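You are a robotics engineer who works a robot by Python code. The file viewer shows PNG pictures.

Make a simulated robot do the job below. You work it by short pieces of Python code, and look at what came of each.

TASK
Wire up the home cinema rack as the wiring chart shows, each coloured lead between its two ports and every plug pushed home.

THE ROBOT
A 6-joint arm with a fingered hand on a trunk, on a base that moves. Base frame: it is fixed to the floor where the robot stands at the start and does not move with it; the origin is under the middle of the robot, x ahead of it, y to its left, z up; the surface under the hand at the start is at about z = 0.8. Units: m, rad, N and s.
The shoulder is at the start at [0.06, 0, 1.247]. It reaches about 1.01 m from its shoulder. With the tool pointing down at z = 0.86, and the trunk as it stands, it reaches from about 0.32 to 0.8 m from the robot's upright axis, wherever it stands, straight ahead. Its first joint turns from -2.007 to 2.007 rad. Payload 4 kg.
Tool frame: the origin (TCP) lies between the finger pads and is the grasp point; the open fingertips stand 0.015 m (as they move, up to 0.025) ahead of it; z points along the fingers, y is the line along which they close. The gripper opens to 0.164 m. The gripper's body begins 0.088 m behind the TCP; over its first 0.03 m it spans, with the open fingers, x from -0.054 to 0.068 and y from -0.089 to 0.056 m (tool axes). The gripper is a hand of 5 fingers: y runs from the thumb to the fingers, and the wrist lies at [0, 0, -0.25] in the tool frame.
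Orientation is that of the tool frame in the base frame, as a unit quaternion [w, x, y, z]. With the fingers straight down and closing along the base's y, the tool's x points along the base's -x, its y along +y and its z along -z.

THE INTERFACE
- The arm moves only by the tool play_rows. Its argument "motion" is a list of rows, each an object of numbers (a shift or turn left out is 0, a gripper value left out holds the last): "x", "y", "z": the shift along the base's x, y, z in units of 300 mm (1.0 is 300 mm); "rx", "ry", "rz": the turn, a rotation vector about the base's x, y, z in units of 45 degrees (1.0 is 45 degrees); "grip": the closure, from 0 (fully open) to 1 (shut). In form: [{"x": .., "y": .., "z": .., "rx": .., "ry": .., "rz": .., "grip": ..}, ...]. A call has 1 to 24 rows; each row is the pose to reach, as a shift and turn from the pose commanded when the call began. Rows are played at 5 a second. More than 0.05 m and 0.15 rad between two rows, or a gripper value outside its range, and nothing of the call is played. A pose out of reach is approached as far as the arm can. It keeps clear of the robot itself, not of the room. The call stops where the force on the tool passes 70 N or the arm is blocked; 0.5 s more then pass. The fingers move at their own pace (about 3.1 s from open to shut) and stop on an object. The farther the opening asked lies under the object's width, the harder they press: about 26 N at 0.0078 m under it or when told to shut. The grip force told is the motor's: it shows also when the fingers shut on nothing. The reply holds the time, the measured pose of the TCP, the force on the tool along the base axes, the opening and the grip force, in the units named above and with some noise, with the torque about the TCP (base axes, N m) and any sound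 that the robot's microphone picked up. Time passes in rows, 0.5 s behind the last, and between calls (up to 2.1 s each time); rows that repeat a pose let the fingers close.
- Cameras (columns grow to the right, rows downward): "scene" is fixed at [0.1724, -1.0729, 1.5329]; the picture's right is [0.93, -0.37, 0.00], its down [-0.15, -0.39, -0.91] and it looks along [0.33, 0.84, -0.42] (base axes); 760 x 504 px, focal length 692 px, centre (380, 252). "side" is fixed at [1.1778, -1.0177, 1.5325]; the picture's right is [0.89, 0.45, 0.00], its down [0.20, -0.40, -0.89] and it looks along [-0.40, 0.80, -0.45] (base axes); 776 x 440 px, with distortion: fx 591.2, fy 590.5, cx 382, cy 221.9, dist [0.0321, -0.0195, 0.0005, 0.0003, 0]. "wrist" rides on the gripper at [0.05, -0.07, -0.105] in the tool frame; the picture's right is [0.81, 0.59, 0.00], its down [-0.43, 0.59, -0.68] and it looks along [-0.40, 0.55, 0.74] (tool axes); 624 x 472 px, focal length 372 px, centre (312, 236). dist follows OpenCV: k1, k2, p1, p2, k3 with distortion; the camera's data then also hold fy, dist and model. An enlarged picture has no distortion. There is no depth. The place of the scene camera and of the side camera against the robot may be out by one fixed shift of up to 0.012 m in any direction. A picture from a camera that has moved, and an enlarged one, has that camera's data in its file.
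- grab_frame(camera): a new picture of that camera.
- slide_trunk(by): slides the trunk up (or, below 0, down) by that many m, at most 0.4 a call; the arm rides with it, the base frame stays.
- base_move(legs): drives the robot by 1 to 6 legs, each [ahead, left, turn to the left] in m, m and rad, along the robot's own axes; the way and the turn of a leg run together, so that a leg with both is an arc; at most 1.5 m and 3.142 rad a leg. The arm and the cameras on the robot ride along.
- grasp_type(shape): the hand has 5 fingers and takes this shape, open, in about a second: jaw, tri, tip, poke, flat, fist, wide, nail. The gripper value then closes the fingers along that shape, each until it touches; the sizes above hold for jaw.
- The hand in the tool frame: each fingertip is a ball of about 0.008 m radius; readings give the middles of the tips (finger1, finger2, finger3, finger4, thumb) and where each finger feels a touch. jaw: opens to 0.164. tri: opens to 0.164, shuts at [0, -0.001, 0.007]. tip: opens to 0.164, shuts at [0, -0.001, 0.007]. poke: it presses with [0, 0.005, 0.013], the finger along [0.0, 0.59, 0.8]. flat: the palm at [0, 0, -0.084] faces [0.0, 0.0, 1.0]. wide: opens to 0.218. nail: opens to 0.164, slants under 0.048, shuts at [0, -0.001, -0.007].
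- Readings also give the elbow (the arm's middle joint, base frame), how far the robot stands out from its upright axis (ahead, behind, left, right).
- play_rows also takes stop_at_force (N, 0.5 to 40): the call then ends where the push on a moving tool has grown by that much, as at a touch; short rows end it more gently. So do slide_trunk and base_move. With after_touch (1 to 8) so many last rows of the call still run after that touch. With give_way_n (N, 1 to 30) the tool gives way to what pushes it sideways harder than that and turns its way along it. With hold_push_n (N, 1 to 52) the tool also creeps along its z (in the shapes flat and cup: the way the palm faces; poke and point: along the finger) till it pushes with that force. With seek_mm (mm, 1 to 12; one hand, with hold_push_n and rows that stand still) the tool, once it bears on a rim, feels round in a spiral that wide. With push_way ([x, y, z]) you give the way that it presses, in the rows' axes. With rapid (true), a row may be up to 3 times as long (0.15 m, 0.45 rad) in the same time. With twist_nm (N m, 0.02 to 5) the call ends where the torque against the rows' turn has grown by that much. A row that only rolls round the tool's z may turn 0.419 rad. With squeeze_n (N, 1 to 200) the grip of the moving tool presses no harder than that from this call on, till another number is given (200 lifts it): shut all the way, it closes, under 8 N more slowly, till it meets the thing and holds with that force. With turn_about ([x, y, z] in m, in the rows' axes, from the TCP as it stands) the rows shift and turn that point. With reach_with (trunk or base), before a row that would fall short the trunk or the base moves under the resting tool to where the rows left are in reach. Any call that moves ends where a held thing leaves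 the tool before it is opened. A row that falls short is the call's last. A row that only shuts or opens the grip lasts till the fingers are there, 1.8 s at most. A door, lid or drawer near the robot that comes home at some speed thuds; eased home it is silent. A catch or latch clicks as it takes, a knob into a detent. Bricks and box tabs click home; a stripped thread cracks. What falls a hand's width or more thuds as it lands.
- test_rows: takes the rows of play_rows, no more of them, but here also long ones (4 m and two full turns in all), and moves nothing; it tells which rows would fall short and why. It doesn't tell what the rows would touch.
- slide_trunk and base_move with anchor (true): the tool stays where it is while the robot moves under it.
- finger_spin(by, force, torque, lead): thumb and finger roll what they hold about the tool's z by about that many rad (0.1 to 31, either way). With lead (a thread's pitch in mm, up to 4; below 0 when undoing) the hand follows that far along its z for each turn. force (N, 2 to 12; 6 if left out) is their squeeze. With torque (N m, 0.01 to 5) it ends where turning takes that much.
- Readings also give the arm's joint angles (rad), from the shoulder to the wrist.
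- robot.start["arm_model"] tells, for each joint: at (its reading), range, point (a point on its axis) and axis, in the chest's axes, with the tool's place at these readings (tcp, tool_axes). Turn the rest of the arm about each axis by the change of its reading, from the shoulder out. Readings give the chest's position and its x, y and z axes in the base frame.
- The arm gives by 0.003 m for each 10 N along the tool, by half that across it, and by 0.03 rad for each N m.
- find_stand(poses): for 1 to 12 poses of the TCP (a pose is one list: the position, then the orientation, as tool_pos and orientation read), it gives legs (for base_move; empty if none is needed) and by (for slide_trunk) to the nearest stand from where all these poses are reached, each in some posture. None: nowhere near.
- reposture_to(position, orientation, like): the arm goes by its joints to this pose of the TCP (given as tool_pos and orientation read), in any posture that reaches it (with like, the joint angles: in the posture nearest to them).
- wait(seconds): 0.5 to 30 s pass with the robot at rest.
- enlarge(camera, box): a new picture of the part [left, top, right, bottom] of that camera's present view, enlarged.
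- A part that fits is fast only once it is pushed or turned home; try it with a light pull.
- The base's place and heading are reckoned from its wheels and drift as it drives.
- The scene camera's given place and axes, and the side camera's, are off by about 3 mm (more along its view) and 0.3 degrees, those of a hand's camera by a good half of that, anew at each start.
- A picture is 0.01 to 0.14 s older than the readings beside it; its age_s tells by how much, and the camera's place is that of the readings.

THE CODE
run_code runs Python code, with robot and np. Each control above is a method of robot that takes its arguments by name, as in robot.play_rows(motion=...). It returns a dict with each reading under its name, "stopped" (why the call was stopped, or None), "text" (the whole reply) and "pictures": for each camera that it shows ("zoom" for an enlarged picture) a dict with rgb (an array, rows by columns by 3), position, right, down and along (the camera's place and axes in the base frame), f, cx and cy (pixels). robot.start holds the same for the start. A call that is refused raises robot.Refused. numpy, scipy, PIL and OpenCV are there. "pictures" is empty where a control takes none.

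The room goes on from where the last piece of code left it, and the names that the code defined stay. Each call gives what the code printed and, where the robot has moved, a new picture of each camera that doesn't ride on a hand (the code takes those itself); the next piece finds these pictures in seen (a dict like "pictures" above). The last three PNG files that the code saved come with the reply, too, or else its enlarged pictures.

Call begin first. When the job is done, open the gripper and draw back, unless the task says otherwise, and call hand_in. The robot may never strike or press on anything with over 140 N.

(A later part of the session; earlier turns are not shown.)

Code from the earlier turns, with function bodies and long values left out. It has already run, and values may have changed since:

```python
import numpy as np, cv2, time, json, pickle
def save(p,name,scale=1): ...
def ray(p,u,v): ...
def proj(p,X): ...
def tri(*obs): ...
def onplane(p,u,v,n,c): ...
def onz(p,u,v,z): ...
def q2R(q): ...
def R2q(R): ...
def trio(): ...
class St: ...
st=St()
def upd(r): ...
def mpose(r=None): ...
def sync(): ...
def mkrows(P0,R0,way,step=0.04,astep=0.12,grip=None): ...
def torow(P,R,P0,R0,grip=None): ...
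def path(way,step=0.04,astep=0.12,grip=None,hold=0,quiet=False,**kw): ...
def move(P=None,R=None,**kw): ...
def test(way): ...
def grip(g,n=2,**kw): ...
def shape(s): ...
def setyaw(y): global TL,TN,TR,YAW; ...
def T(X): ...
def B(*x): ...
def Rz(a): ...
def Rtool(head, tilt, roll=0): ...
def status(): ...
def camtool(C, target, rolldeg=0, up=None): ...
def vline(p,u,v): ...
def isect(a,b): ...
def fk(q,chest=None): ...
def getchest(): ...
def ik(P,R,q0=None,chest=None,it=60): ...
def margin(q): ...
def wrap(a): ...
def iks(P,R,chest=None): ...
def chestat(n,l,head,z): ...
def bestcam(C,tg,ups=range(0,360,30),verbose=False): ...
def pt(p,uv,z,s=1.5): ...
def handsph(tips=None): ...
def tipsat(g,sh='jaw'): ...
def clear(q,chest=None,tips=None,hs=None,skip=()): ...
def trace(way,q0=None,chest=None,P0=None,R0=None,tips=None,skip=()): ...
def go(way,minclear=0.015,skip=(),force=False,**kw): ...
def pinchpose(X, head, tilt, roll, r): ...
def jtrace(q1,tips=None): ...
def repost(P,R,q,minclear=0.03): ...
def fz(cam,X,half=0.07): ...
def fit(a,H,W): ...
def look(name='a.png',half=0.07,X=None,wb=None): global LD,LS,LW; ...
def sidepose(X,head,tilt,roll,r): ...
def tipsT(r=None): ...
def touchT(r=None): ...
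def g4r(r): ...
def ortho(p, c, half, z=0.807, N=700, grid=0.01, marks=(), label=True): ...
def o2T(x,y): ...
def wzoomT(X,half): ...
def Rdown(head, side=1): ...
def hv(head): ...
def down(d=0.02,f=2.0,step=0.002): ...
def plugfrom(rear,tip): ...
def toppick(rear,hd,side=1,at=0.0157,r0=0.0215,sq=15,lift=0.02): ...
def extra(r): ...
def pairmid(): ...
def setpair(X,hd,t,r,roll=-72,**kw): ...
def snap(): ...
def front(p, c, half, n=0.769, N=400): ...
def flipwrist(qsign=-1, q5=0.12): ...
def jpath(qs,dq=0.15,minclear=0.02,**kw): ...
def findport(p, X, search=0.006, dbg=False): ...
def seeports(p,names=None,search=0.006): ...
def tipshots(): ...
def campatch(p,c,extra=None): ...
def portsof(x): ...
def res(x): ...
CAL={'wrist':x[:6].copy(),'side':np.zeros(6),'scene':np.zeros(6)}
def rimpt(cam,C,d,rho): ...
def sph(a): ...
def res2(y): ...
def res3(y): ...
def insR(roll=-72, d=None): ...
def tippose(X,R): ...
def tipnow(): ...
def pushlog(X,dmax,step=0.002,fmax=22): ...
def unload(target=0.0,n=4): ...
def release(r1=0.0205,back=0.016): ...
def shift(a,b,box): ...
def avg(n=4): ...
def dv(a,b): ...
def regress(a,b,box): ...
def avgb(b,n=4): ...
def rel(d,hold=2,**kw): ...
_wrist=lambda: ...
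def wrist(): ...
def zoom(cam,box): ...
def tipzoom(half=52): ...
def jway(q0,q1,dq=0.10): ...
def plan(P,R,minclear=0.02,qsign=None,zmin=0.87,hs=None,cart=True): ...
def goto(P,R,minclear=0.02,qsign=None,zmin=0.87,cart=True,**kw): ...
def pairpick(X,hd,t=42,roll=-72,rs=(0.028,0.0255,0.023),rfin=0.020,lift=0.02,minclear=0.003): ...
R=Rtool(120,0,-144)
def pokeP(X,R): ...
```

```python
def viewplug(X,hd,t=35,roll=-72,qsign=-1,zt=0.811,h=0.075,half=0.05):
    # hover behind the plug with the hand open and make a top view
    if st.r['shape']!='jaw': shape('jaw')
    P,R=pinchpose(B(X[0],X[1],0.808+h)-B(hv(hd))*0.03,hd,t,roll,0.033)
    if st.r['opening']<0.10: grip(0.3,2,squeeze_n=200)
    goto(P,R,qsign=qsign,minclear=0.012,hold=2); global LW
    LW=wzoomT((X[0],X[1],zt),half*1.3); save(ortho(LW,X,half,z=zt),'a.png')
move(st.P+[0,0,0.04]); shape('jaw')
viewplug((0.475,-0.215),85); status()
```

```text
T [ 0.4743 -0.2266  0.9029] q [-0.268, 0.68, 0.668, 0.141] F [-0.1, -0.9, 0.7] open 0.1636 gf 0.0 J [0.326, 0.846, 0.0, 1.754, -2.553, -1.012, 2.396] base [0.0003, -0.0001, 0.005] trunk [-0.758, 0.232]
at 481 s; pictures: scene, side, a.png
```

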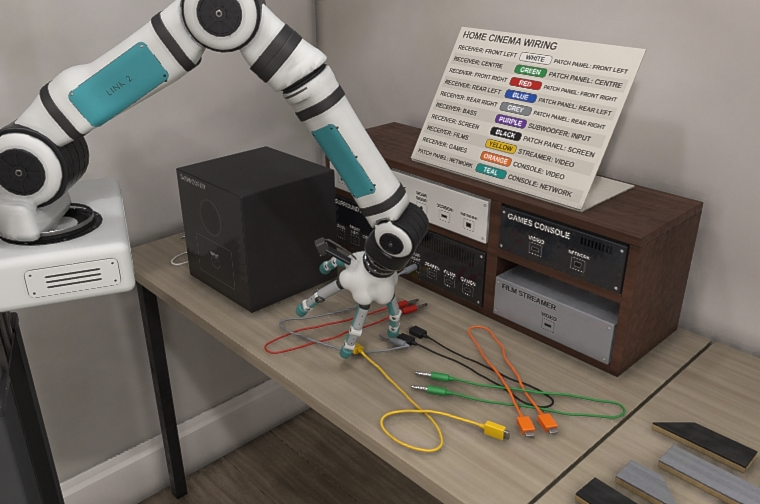

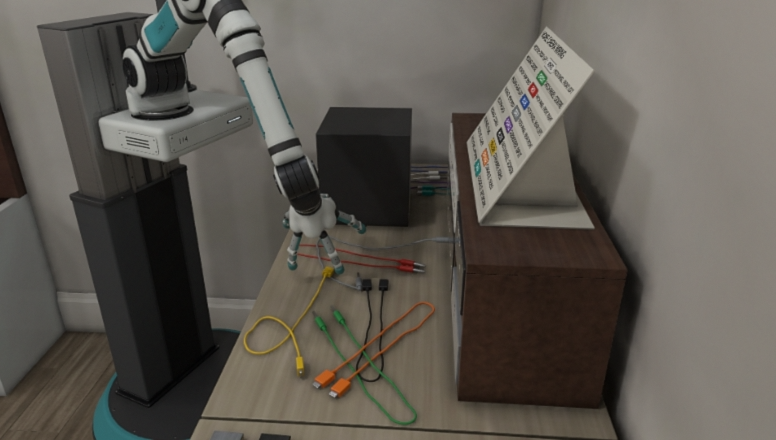

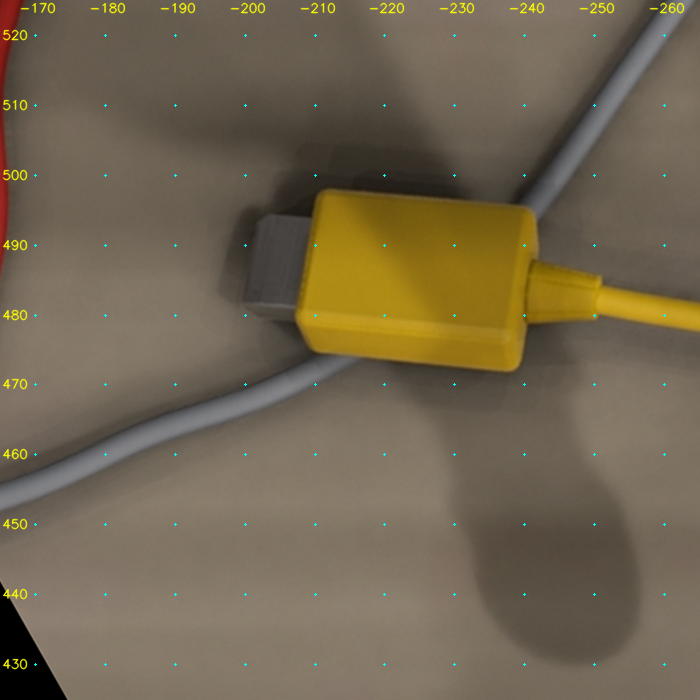

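```python
import inspect, os
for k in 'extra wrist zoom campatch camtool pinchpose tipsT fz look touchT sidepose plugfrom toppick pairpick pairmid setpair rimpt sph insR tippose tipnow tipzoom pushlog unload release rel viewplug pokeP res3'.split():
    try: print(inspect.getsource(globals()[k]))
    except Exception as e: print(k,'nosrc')
print(CAL)
sc=robot.grab_frame(camera='scene')['pictures']['scene']; sd=robot.grab_frame(camera='side')['pictures']['side']
save(sc,'a.png',1.5); save(sd,'b.png',1.5); save(wrist(),'c.png',1.5)
```

```text
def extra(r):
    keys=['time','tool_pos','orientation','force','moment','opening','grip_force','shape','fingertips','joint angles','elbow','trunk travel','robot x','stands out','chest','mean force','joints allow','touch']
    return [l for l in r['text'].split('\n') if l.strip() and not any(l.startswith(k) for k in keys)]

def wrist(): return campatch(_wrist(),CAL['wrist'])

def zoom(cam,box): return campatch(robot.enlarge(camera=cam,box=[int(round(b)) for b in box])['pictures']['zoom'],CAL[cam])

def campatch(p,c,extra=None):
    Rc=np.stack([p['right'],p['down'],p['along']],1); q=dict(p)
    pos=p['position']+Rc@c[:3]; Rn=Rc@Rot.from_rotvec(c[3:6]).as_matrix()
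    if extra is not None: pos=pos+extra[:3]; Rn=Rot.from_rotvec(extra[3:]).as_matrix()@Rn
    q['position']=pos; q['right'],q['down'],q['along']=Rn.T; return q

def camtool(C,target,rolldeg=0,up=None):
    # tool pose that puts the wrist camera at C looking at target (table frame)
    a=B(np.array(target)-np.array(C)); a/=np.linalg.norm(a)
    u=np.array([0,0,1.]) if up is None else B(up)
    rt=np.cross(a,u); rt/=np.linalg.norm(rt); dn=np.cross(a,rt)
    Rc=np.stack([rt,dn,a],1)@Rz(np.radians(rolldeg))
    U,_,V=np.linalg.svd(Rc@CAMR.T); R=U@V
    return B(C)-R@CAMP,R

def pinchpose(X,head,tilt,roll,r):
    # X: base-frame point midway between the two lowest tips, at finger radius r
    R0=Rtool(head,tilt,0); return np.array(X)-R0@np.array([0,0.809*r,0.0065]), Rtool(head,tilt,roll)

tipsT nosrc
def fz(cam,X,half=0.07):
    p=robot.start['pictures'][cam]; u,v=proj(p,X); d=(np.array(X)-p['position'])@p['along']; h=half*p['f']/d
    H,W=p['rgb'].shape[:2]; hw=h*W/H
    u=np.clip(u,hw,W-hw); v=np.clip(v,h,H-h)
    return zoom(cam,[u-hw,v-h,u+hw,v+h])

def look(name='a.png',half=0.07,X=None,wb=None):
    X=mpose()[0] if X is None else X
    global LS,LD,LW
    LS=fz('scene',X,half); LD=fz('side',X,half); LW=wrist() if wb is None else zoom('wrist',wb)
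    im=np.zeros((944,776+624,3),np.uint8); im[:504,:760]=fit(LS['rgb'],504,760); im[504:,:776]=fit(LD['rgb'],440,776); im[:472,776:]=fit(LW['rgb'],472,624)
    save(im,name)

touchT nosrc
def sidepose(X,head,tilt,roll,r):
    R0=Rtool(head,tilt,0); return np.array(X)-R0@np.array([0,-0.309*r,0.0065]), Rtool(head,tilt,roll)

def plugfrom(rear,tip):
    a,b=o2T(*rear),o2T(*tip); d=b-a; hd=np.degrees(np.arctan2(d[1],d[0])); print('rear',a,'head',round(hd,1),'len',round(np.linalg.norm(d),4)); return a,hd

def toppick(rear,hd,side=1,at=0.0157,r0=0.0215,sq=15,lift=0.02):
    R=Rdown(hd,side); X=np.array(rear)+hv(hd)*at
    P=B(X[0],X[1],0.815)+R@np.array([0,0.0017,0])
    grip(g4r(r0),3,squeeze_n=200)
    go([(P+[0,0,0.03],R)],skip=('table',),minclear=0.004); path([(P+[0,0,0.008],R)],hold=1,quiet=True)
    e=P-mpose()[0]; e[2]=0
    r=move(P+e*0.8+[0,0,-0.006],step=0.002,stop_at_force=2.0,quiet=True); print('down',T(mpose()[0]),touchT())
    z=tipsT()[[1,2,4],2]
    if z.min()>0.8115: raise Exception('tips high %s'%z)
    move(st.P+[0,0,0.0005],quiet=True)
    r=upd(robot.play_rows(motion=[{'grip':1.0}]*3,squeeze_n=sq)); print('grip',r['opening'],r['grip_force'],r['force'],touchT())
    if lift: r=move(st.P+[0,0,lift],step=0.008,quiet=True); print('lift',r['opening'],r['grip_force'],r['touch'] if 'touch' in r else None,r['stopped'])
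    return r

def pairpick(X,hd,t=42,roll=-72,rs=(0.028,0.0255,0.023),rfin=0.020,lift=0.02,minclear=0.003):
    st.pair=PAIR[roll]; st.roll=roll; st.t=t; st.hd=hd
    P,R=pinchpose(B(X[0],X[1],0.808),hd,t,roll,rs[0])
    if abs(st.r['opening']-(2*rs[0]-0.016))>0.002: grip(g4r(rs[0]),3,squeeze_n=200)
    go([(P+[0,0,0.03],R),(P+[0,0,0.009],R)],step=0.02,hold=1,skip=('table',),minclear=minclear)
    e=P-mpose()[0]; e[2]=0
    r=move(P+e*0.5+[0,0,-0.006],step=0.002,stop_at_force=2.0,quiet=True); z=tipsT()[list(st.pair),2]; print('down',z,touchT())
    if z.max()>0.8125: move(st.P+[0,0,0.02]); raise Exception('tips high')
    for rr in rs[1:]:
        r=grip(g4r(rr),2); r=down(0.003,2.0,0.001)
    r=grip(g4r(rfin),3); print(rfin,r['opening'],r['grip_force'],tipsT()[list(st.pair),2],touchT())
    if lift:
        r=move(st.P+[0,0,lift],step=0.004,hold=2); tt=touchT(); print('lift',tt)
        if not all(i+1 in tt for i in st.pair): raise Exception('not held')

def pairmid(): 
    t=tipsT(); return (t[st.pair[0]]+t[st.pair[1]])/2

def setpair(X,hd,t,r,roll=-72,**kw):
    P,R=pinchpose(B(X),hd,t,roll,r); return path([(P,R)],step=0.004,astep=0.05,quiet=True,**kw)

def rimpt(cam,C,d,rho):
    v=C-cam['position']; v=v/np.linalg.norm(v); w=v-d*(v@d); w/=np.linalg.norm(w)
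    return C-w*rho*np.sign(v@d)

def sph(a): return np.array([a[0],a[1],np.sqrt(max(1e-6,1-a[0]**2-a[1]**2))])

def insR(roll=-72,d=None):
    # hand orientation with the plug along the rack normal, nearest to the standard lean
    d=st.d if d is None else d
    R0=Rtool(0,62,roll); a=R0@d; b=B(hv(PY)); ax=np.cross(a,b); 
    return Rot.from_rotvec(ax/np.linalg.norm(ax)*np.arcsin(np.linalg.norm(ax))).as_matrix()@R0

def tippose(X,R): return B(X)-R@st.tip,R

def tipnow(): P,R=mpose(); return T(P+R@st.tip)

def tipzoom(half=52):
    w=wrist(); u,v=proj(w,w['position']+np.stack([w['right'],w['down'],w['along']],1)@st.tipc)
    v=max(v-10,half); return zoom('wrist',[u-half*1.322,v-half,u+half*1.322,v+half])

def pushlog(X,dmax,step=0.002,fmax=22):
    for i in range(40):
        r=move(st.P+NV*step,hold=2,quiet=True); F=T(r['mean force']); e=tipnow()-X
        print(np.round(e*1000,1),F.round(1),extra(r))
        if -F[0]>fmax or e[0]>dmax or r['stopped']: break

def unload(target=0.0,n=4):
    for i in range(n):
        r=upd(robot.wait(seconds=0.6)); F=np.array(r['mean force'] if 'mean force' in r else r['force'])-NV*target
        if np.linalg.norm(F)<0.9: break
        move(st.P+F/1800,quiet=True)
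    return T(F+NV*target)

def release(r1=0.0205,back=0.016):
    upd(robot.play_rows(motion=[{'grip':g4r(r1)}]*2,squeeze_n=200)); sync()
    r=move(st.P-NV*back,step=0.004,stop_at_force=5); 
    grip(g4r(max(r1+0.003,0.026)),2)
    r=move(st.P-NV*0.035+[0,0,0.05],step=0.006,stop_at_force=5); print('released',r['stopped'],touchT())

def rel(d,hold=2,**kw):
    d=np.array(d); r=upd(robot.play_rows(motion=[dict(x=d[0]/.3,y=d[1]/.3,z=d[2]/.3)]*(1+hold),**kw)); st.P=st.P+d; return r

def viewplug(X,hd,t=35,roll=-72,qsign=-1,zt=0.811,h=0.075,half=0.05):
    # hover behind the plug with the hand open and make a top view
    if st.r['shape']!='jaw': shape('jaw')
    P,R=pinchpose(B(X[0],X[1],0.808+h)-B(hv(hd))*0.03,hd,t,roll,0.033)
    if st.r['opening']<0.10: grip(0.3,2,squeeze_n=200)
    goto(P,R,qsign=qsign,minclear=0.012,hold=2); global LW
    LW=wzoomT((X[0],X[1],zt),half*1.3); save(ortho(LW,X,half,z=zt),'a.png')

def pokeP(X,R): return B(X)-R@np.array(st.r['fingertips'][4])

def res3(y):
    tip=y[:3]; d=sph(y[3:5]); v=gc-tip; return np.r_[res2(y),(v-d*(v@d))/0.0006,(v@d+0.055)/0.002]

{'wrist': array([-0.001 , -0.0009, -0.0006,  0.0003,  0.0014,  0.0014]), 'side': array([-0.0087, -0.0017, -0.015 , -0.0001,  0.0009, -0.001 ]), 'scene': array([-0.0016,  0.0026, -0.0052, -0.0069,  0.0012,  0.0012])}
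at 481 s; pictures: a.png, b.png, c.png
```

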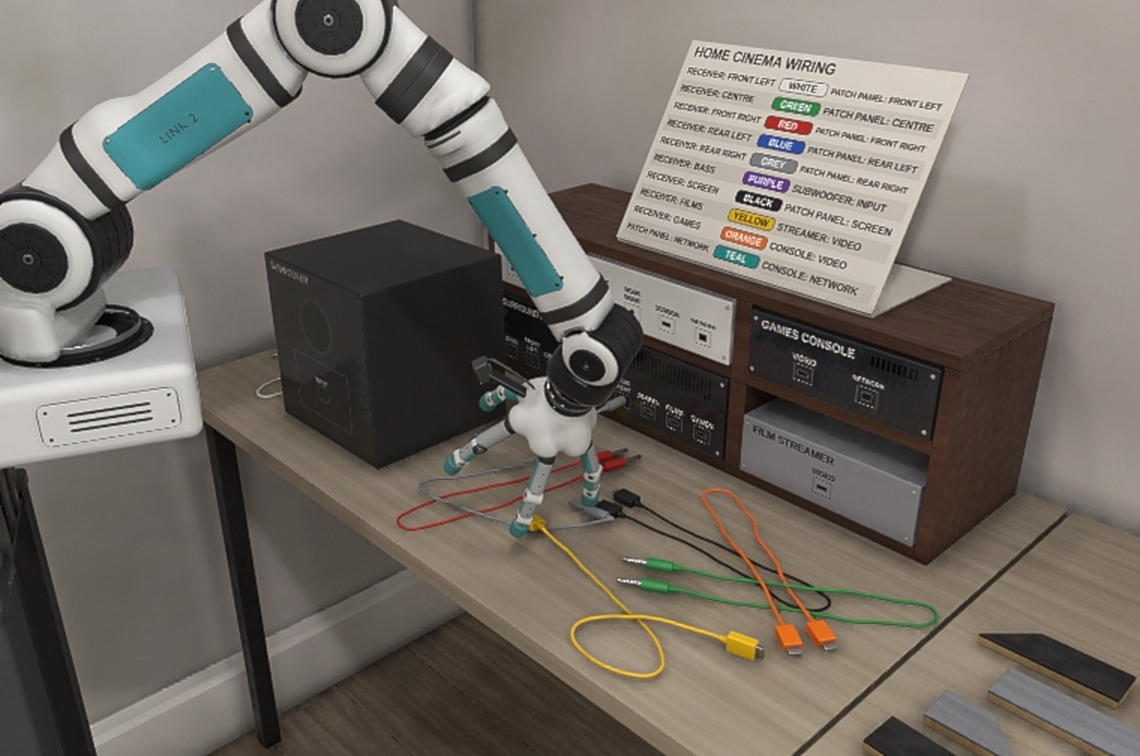

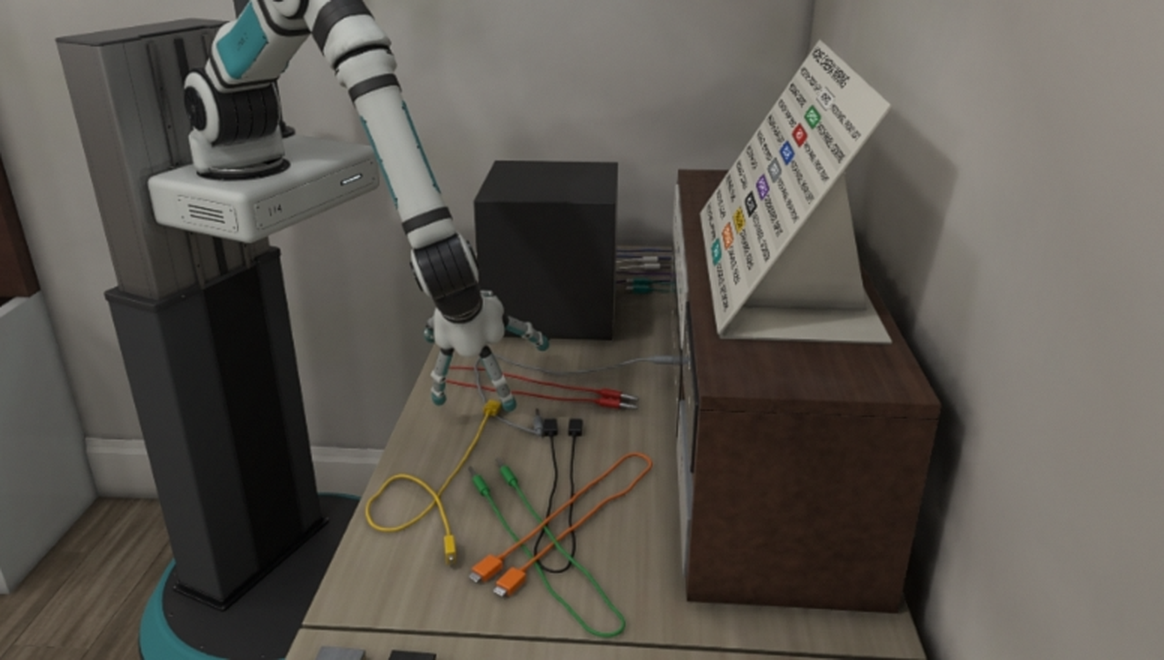

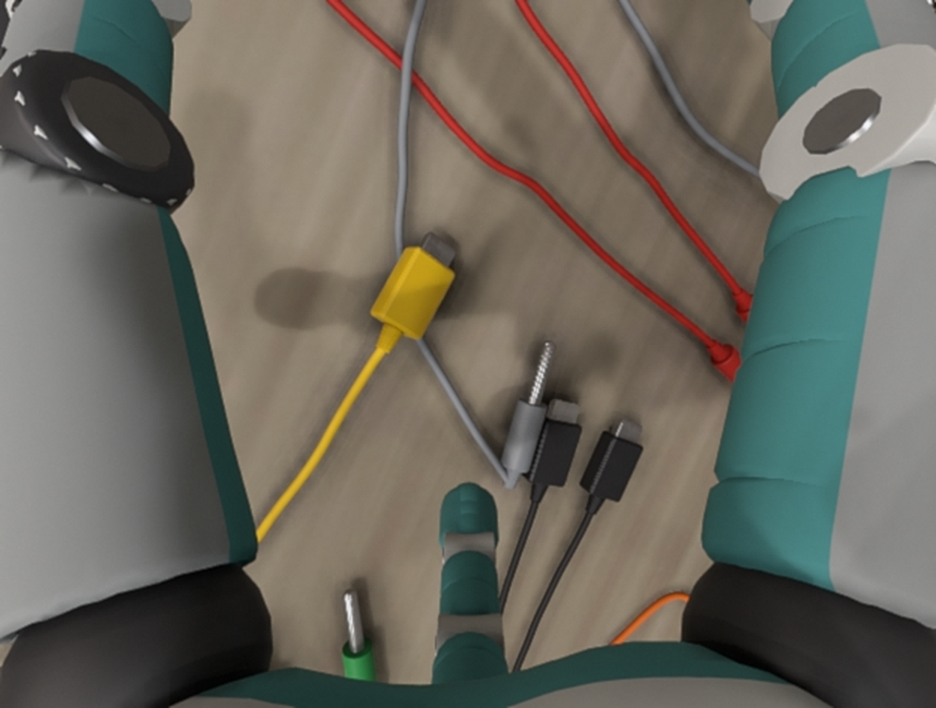

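```python
rear=np.array([0.4865,-0.2405,0.811]); hd=86
X=rear+hv(hd)*0.0075
pairpick(X,hd,t=35,rs=(0.0335,0.0312),rfin=0.027,lift=0.02)
look('a.png',0.07)
for l in (-0.2,-0.23,-0.26,-0.29):
    w=[pinchpose(B(0.42,l,0.835),40,40,-72,0.0306),pinchpose(B(0.3315,l,0.835),0,42,-72,0.0306),pinchpose(B(0.3315,l,0.795),0,60,-72,0.019)]
    print(l,trace(w,skip=('table',)),test(w)[:200])
```

```text
down [0.8086 0.8095] {3: [0.5012, -0.2292, 0.8003]}
  > ['stopped in row 3: the held thing left the tool; the commanded pose is now the measured one']
0.027 0.0371 0.0 [0.8106 0.8106] {3: [0.4973, -0.2299, 0.8095], 4: [0.4762, -0.2293, 0.811]}
lift {3: [0.499, -0.2273, 0.8309], 4: [0.478, -0.2268, 0.8317]}
-0.2 {'q': array([ 0.85,  1.23,  0.  ,  2.41, -1.03, -1.26,  1.39]), 'margin': -0.03, 'maxstep': 0.08, 'err': 0.0, 'clear': {}} would fall short: row 2 (row 2: joint 3 at its end (1 is at the shoulder); short by 0.009 m and 0.07 rad; another posture of the arm reaches the last pose; with reach_with the robot looks for a place 
-0.23 {'q': array([ 0.9 ,  1.2 ,  0.  ,  2.36, -1.1 , -1.2 ,  1.46]), 'margin': 0.03, 'maxstep': 0.08, 'err': 0.0, 'clear': {}} every row is in reach
fingertips at the last pose, as now bent (base frame): [[0.414, -0.081, 0.833], [0.415, -0.109, 0.817], [0.398, -0.105, 0.791], [0.385, -0.075, 0.791], [0.395, -0.061, 0.817]]
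-0.26 {'q': array([ 0.93,  1.17,  0.  ,  2.31, -1.16, -1.16,  1.53]), 'margin': 0.09, 'maxstep': 0.08, 'err': 0.0, 'clear': {}} every row is in reach
fingertips at the last pose, as now bent (base frame): [[0.425, -0.109, 0.833], [0.426, -0.136, 0.817], [0.409, -0.133, 0.791], [0.397, -0.103, 0.791], [0.407, -0.089, 0.817]]
-0.29 {'q': array([ 0.96,  1.15,  0.  ,  2.25, -1.21, -1.12,  1.61]), 'margin': 0.16, 'maxstep': 0.08, 'err': 0.0, 'clear': {}} every row is in reach
fingertips at the last pose, as now bent (base frame): [[0.436, -0.137, 0.833], [0.437, -0.164, 0.817], [0.42, -0.161, 0.791], [0.408, -0.131, 0.791], [0.418, -0.116, 0.817]]
at 494 s; pictures: scene, side, a.png
```

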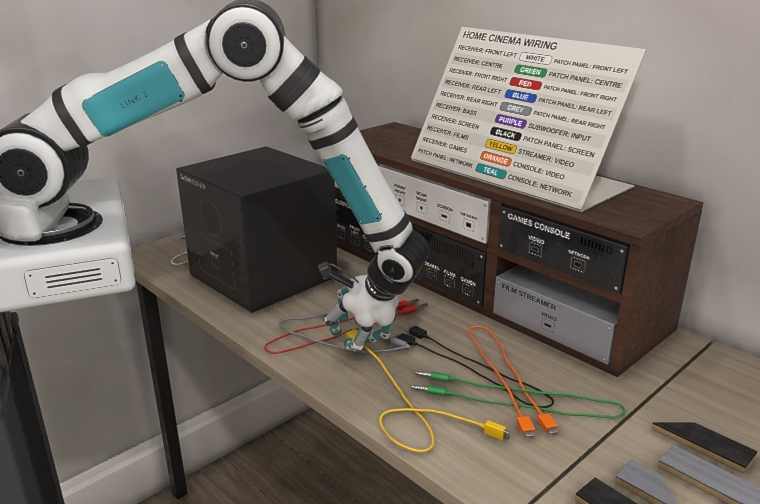

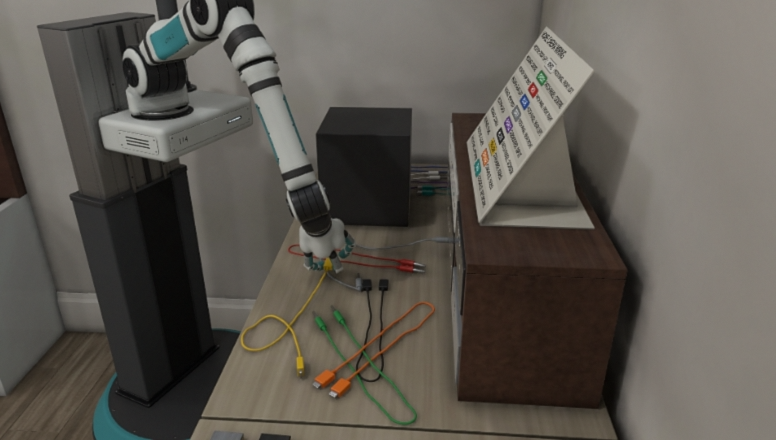

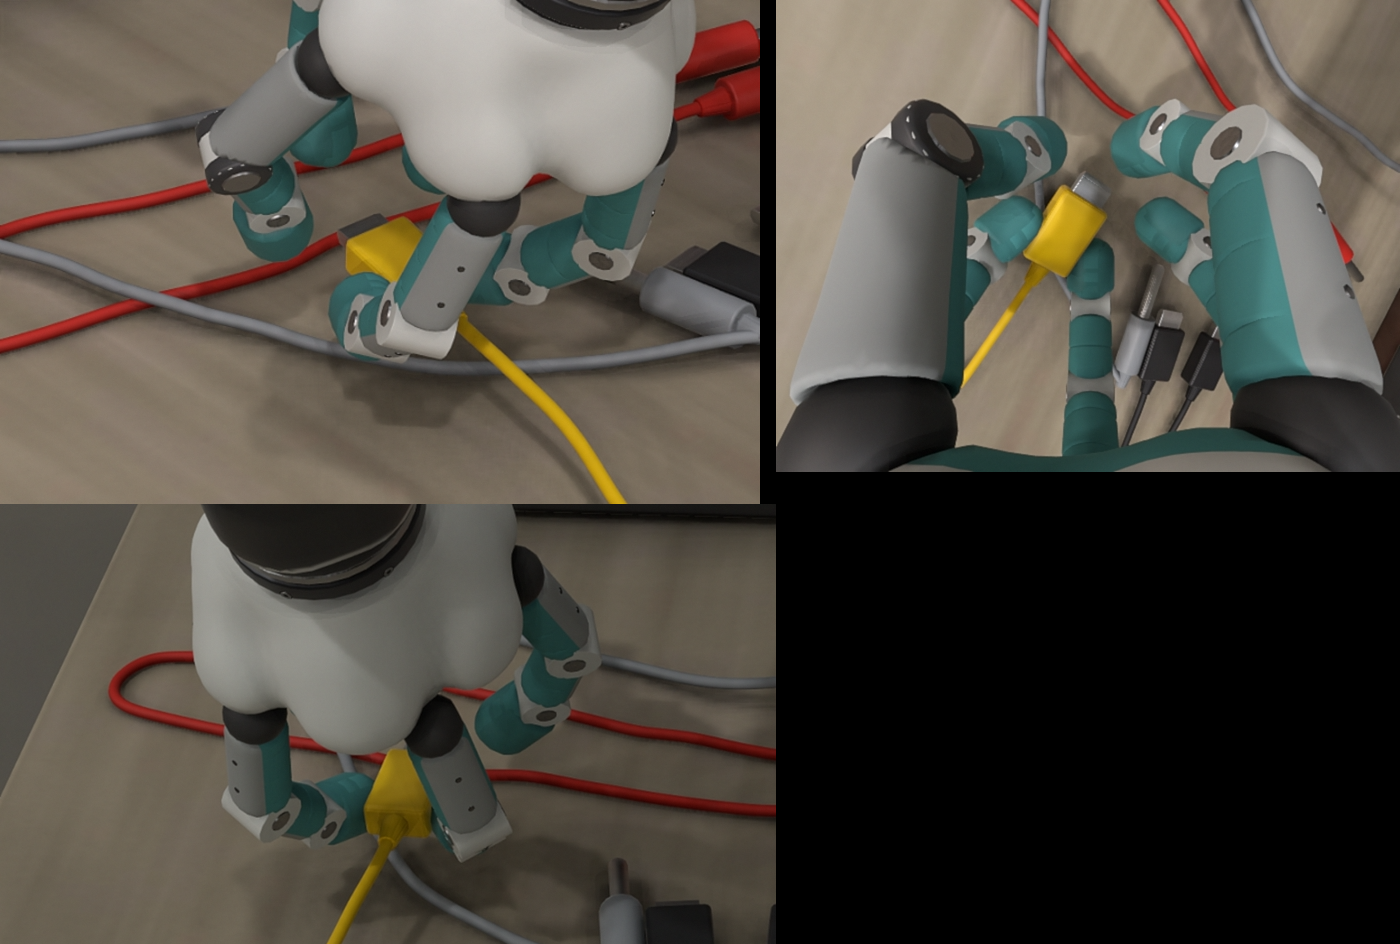

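```python
l=-0.265
w=[pinchpose(B(0.42,-0.25,0.836),45,38,-72,0.0306),pinchpose(B(0.3315,l,0.832),0,42,-72,0.0306)]
go(w,step=0.012,astep=0.07,hold=2,skip=('table',)); print(touchT(),tipsT())
look('a.png',0.07)
```

```text
{3: [0.3348, -0.2762, 0.835], 4: [0.3337, -0.2551, 0.8359]} [[ 0.3721 -0.2662  0.8679]
 [ 0.3574 -0.2916  0.8546]
 [ 0.3351 -0.2824  0.8349]
 [ 0.3353 -0.2488  0.8353]
 [ 0.3567 -0.2402  0.8551]]
at 500 s; pictures: scene, side, a.png
```

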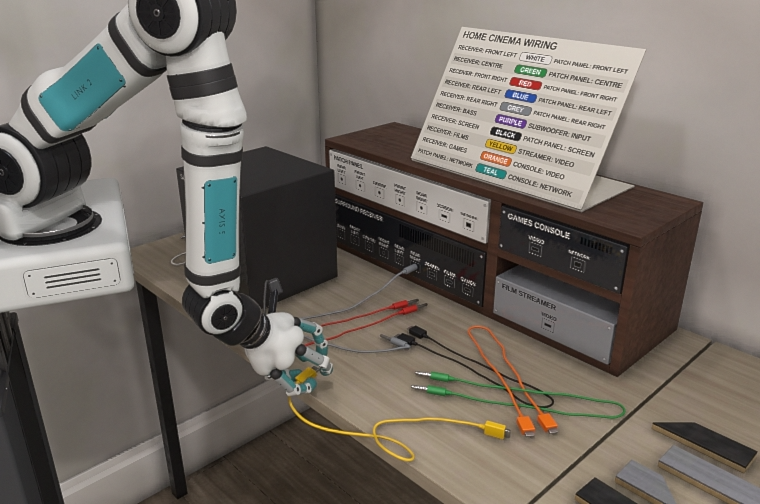

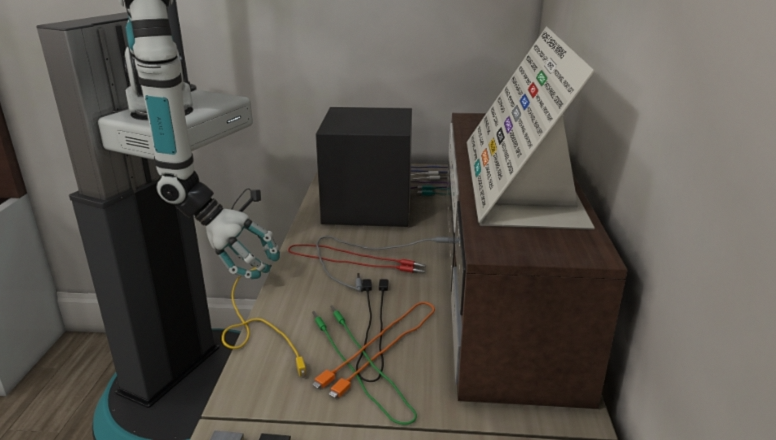

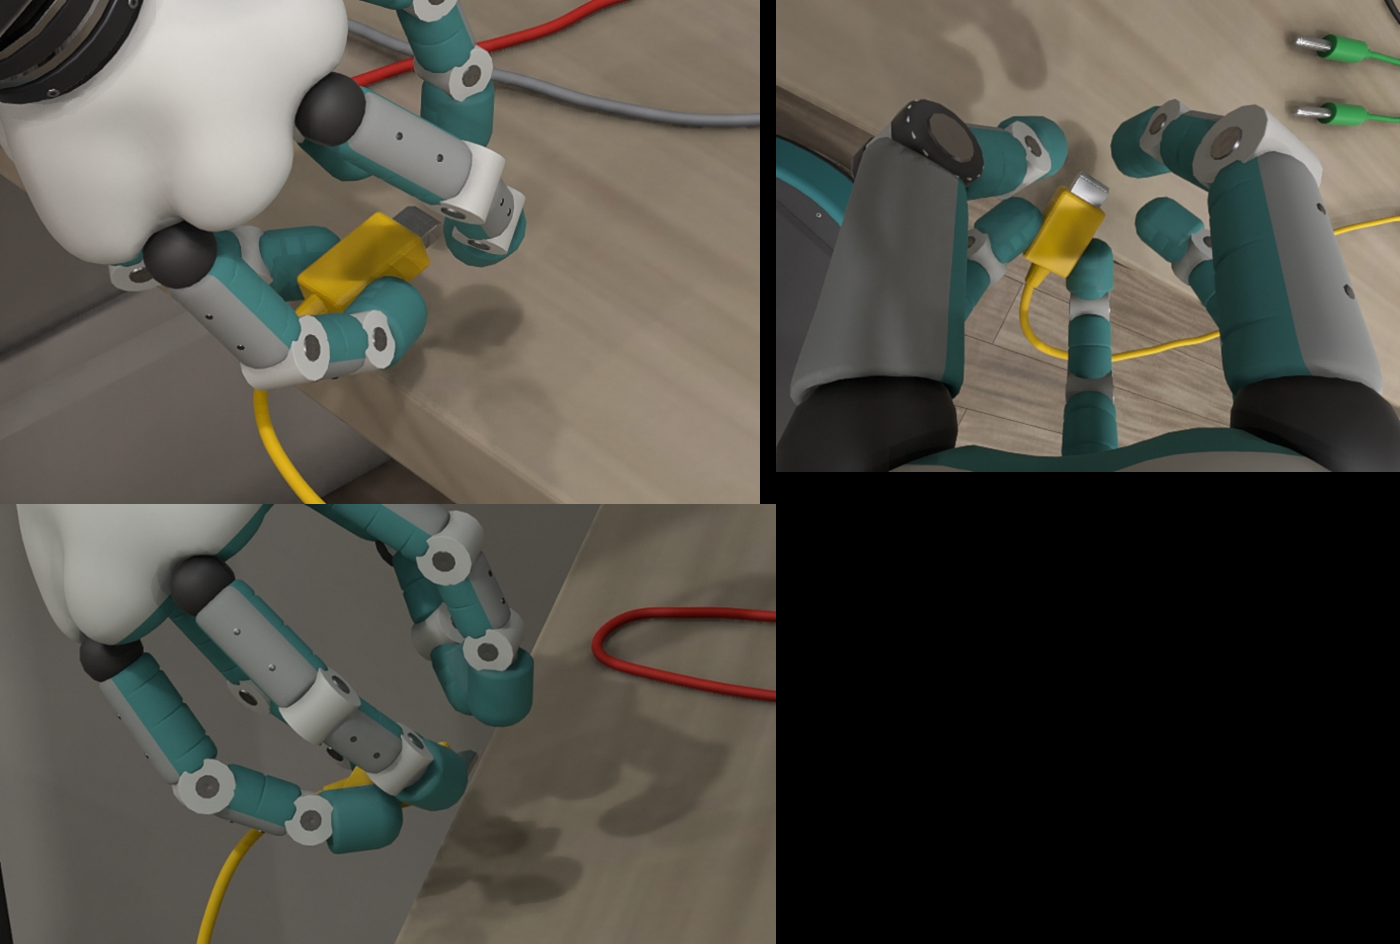

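```python
w=[pinchpose(B(0.46,-0.235,0.832),20,40,-72,0.0286)]
go(w,step=0.012,astep=0.07,hold=2,skip=('table',)); print(touchT(),tipsT()); status()
look('a.png',0.07)
```

```text
{3: [0.465, -0.2454, 0.8316], 4: [0.4587, -0.2251, 0.8314]} [[ 0.498  -0.2215  0.8641]
 [ 0.4923 -0.2506  0.8513]
 [ 0.4677 -0.2497  0.8323]
 [ 0.4565 -0.219   0.8321]
 [ 0.4744 -0.2024  0.8517]]
T [ 0.4733 -0.2298  0.8517] q [-0.171, 0.918, 0.196, 0.298] F [0.4, 0.0, -0.5] open 0.037 gf 0.1 J [0.396, 0.826, 0.0, 2.197, -1.264, -0.658, 2.056] base [0.0003, -0.0001, 0.005] trunk [-0.758, 0.232]
at 502 s; pictures: scene, side, a.png
```

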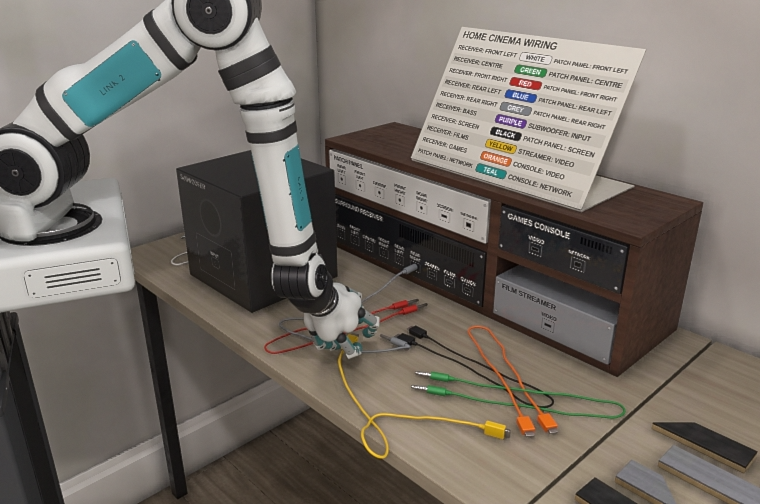

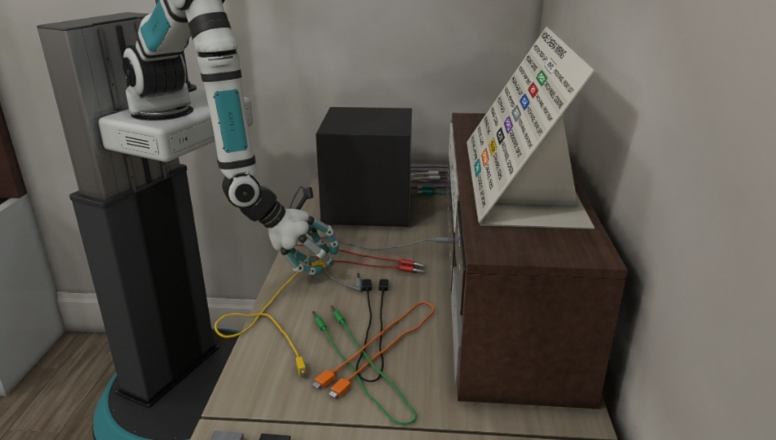

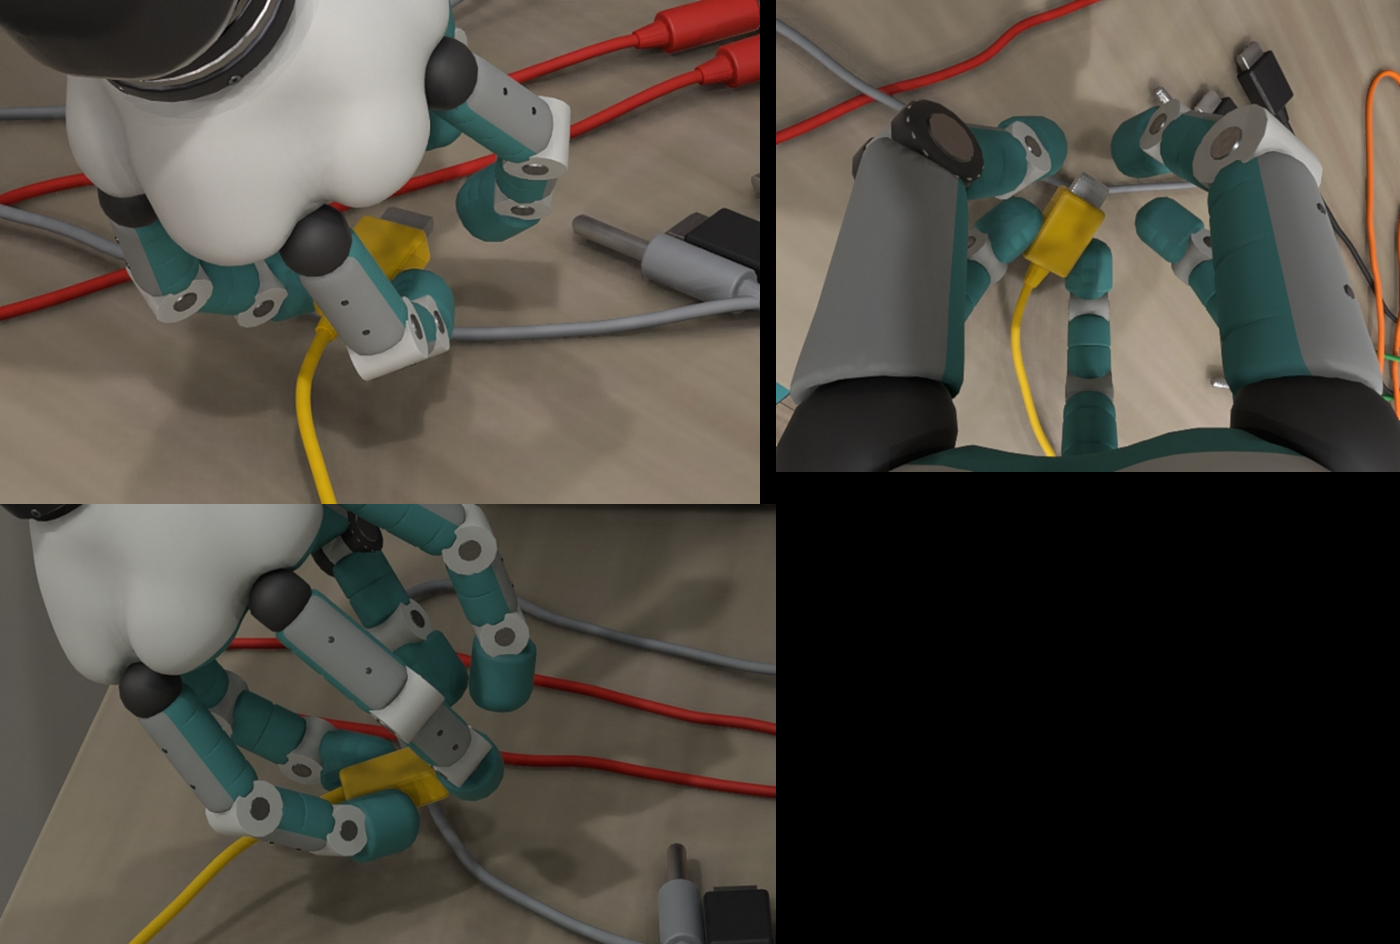

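```python
w=[pinchpose(B(0.52,-0.22,0.90),30,35,-72,0.0286),pinchpose(B(0.60,-0.17,1.06),45,30,-72,0.0286)]
go(w,step=0.012,astep=0.07,hold=4,skip=('table',)); print(touchT()); status()
save(wrist(),'a.png')
```

```text
Traceback (most recent call last):
  File "code88", line 2, in <module>
    go(w,step=0.012,astep=0.07,hold=4,skip=('table',)); print(touchT()); status()
    ~~^^^^^^^^^^^^^^^^^^^^^^^^^^^^^^^^^^^^^^^^^^^^^^^^
Exception: bad path {'q': array([ 0.06,  0.45,  0.  ,  1.85, -2.43, -0.8 ,  3.3 ]), 'margin': -0.3, 'maxstep': 0.12, 'err': 0.0, 'clear': {}}
at 502 s; pictures: none, as the robot has not moved
```

```python
w=[pinchpose(B(0.52,-0.22,0.90),20,42,-72,0.0286),pinchpose(B(0.60,-0.17,1.06),20,45,-72,0.0286)]
print(trace(w))
go(w,step=0.012,astep=0.07,hold=4,skip=('table',)); print(touchT()); status()
save(wrist(),'a.png')
```

```text
{'q': array([ 0.09,  0.34,  0.  ,  2.13, -1.7 , -0.55,  2.95]), 'margin': 0.05, 'maxstep': 0.07, 'err': 0.0, 'clear': {'table': (0.038, 'tip')}}
{3: [0.6062, -0.1779, 1.0628], 4: [0.5976, -0.1584, 1.0623]}
T [ 0.6112 -0.1649  1.0826] q [-0.189, 0.904, 0.192, 0.331] F [-0.3, 0.3, 0.4] open 0.0373 gf 0.1 J [0.096, 0.335, 0.0, 2.126, -1.712, -0.548, 2.964] base [0.0003, -0.0001, 0.005] trunk [-0.758, 0.232]
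at 509 s; pictures: scene, side, a.png
```

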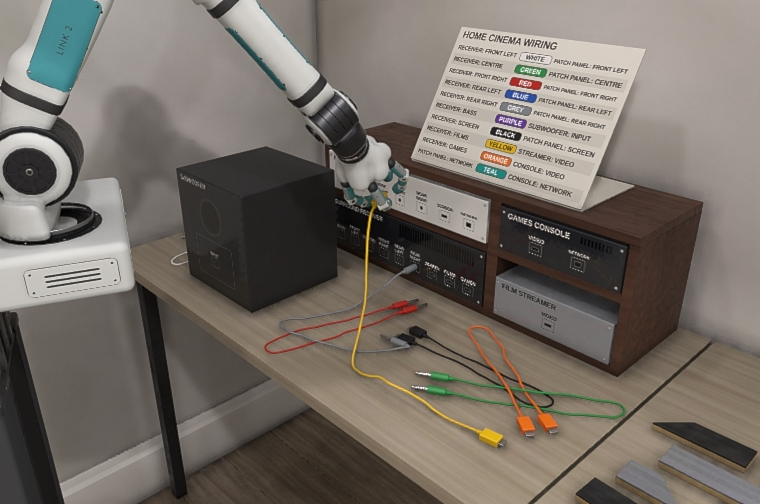

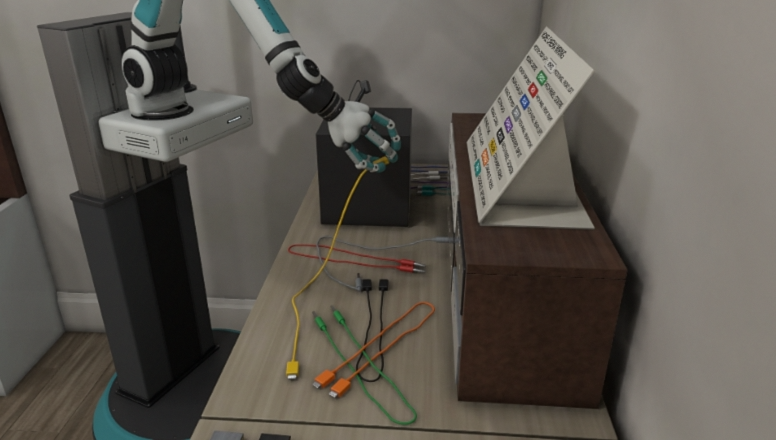

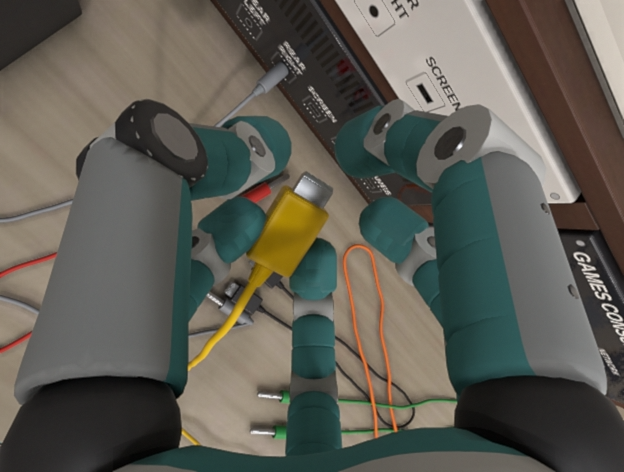

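```python
w=[pinchpose(B(0.62,-0.19,0.87),20,42,-72,0.0286),pinchpose(B(0.52,-0.24,0.85),10,42,-72,0.0286),pinchpose(B(0.43,-0.25,0.84),0,38,-72,0.0286),pinchpose(B(0.43,-0.25,0.817),0,35,-72,0.0286)]
go(w,step=0.012,astep=0.07,hold=2,skip=('table',)); print(touchT())
ims=[]
WB=[170,90,450,302]
def ftips(): return np.round(np.array(st.r['fingertips'])*1000,1).tolist()
ims.append(zoom('wrist',WB)['rgb']); print(ftips())
for r_ in (0.025,0.023,0.021):
    r=grip(g4r(r_),3); print(r_,r['opening'],r['grip_force'],list(touchT()),ftips()); ims.append(zoom('wrist',WB)['rgb'])
save(np.vstack([np.hstack(ims[:2]),np.hstack(ims[2:])]),'b.png')
look('a.png',0.07)
```

```text
{3: [0.4331, -0.2606, 0.8186], 4: [0.4325, -0.239, 0.8204]}
[[26.8, -8.0, 7.4], [15.6, 22.3, 7.3], [-16.5, 22.1, 6.6], [-25.6, -8.5, 7.0], [-0.2, -26.6, 6.7]]
0.025 0.0335 0.0 [3, 4] [[23.6, -6.4, 7.0], [14.9, 20.5, 7.3], [-16.6, 23.2, 8.3], [-26.4, -9.4, 7.8], [-0.3, -24.9, 5.9]]
0.023 0.0304 0.1 [3, 4] [[21.6, -7.0, 5.8], [14.5, 19.0, 6.1], [-12.7, 22.5, 7.7], [-23.6, -10.5, 7.4], [-0.2, -22.7, 7.0]]
  > ['stopped in row 3: the held thing left the tool; the commanded pose is now the measured one']
0.021 0.0262 0.1 [3, 4] [[20.5, -5.6, 6.2], [12.2, 16.3, 5.8], [-12.2, 22.3, 7.8], [-22.2, -9.9, 8.3], [0.0, -21.3, 5.1]]
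at 521 s; pictures: scene, side, b.png, a.png
```

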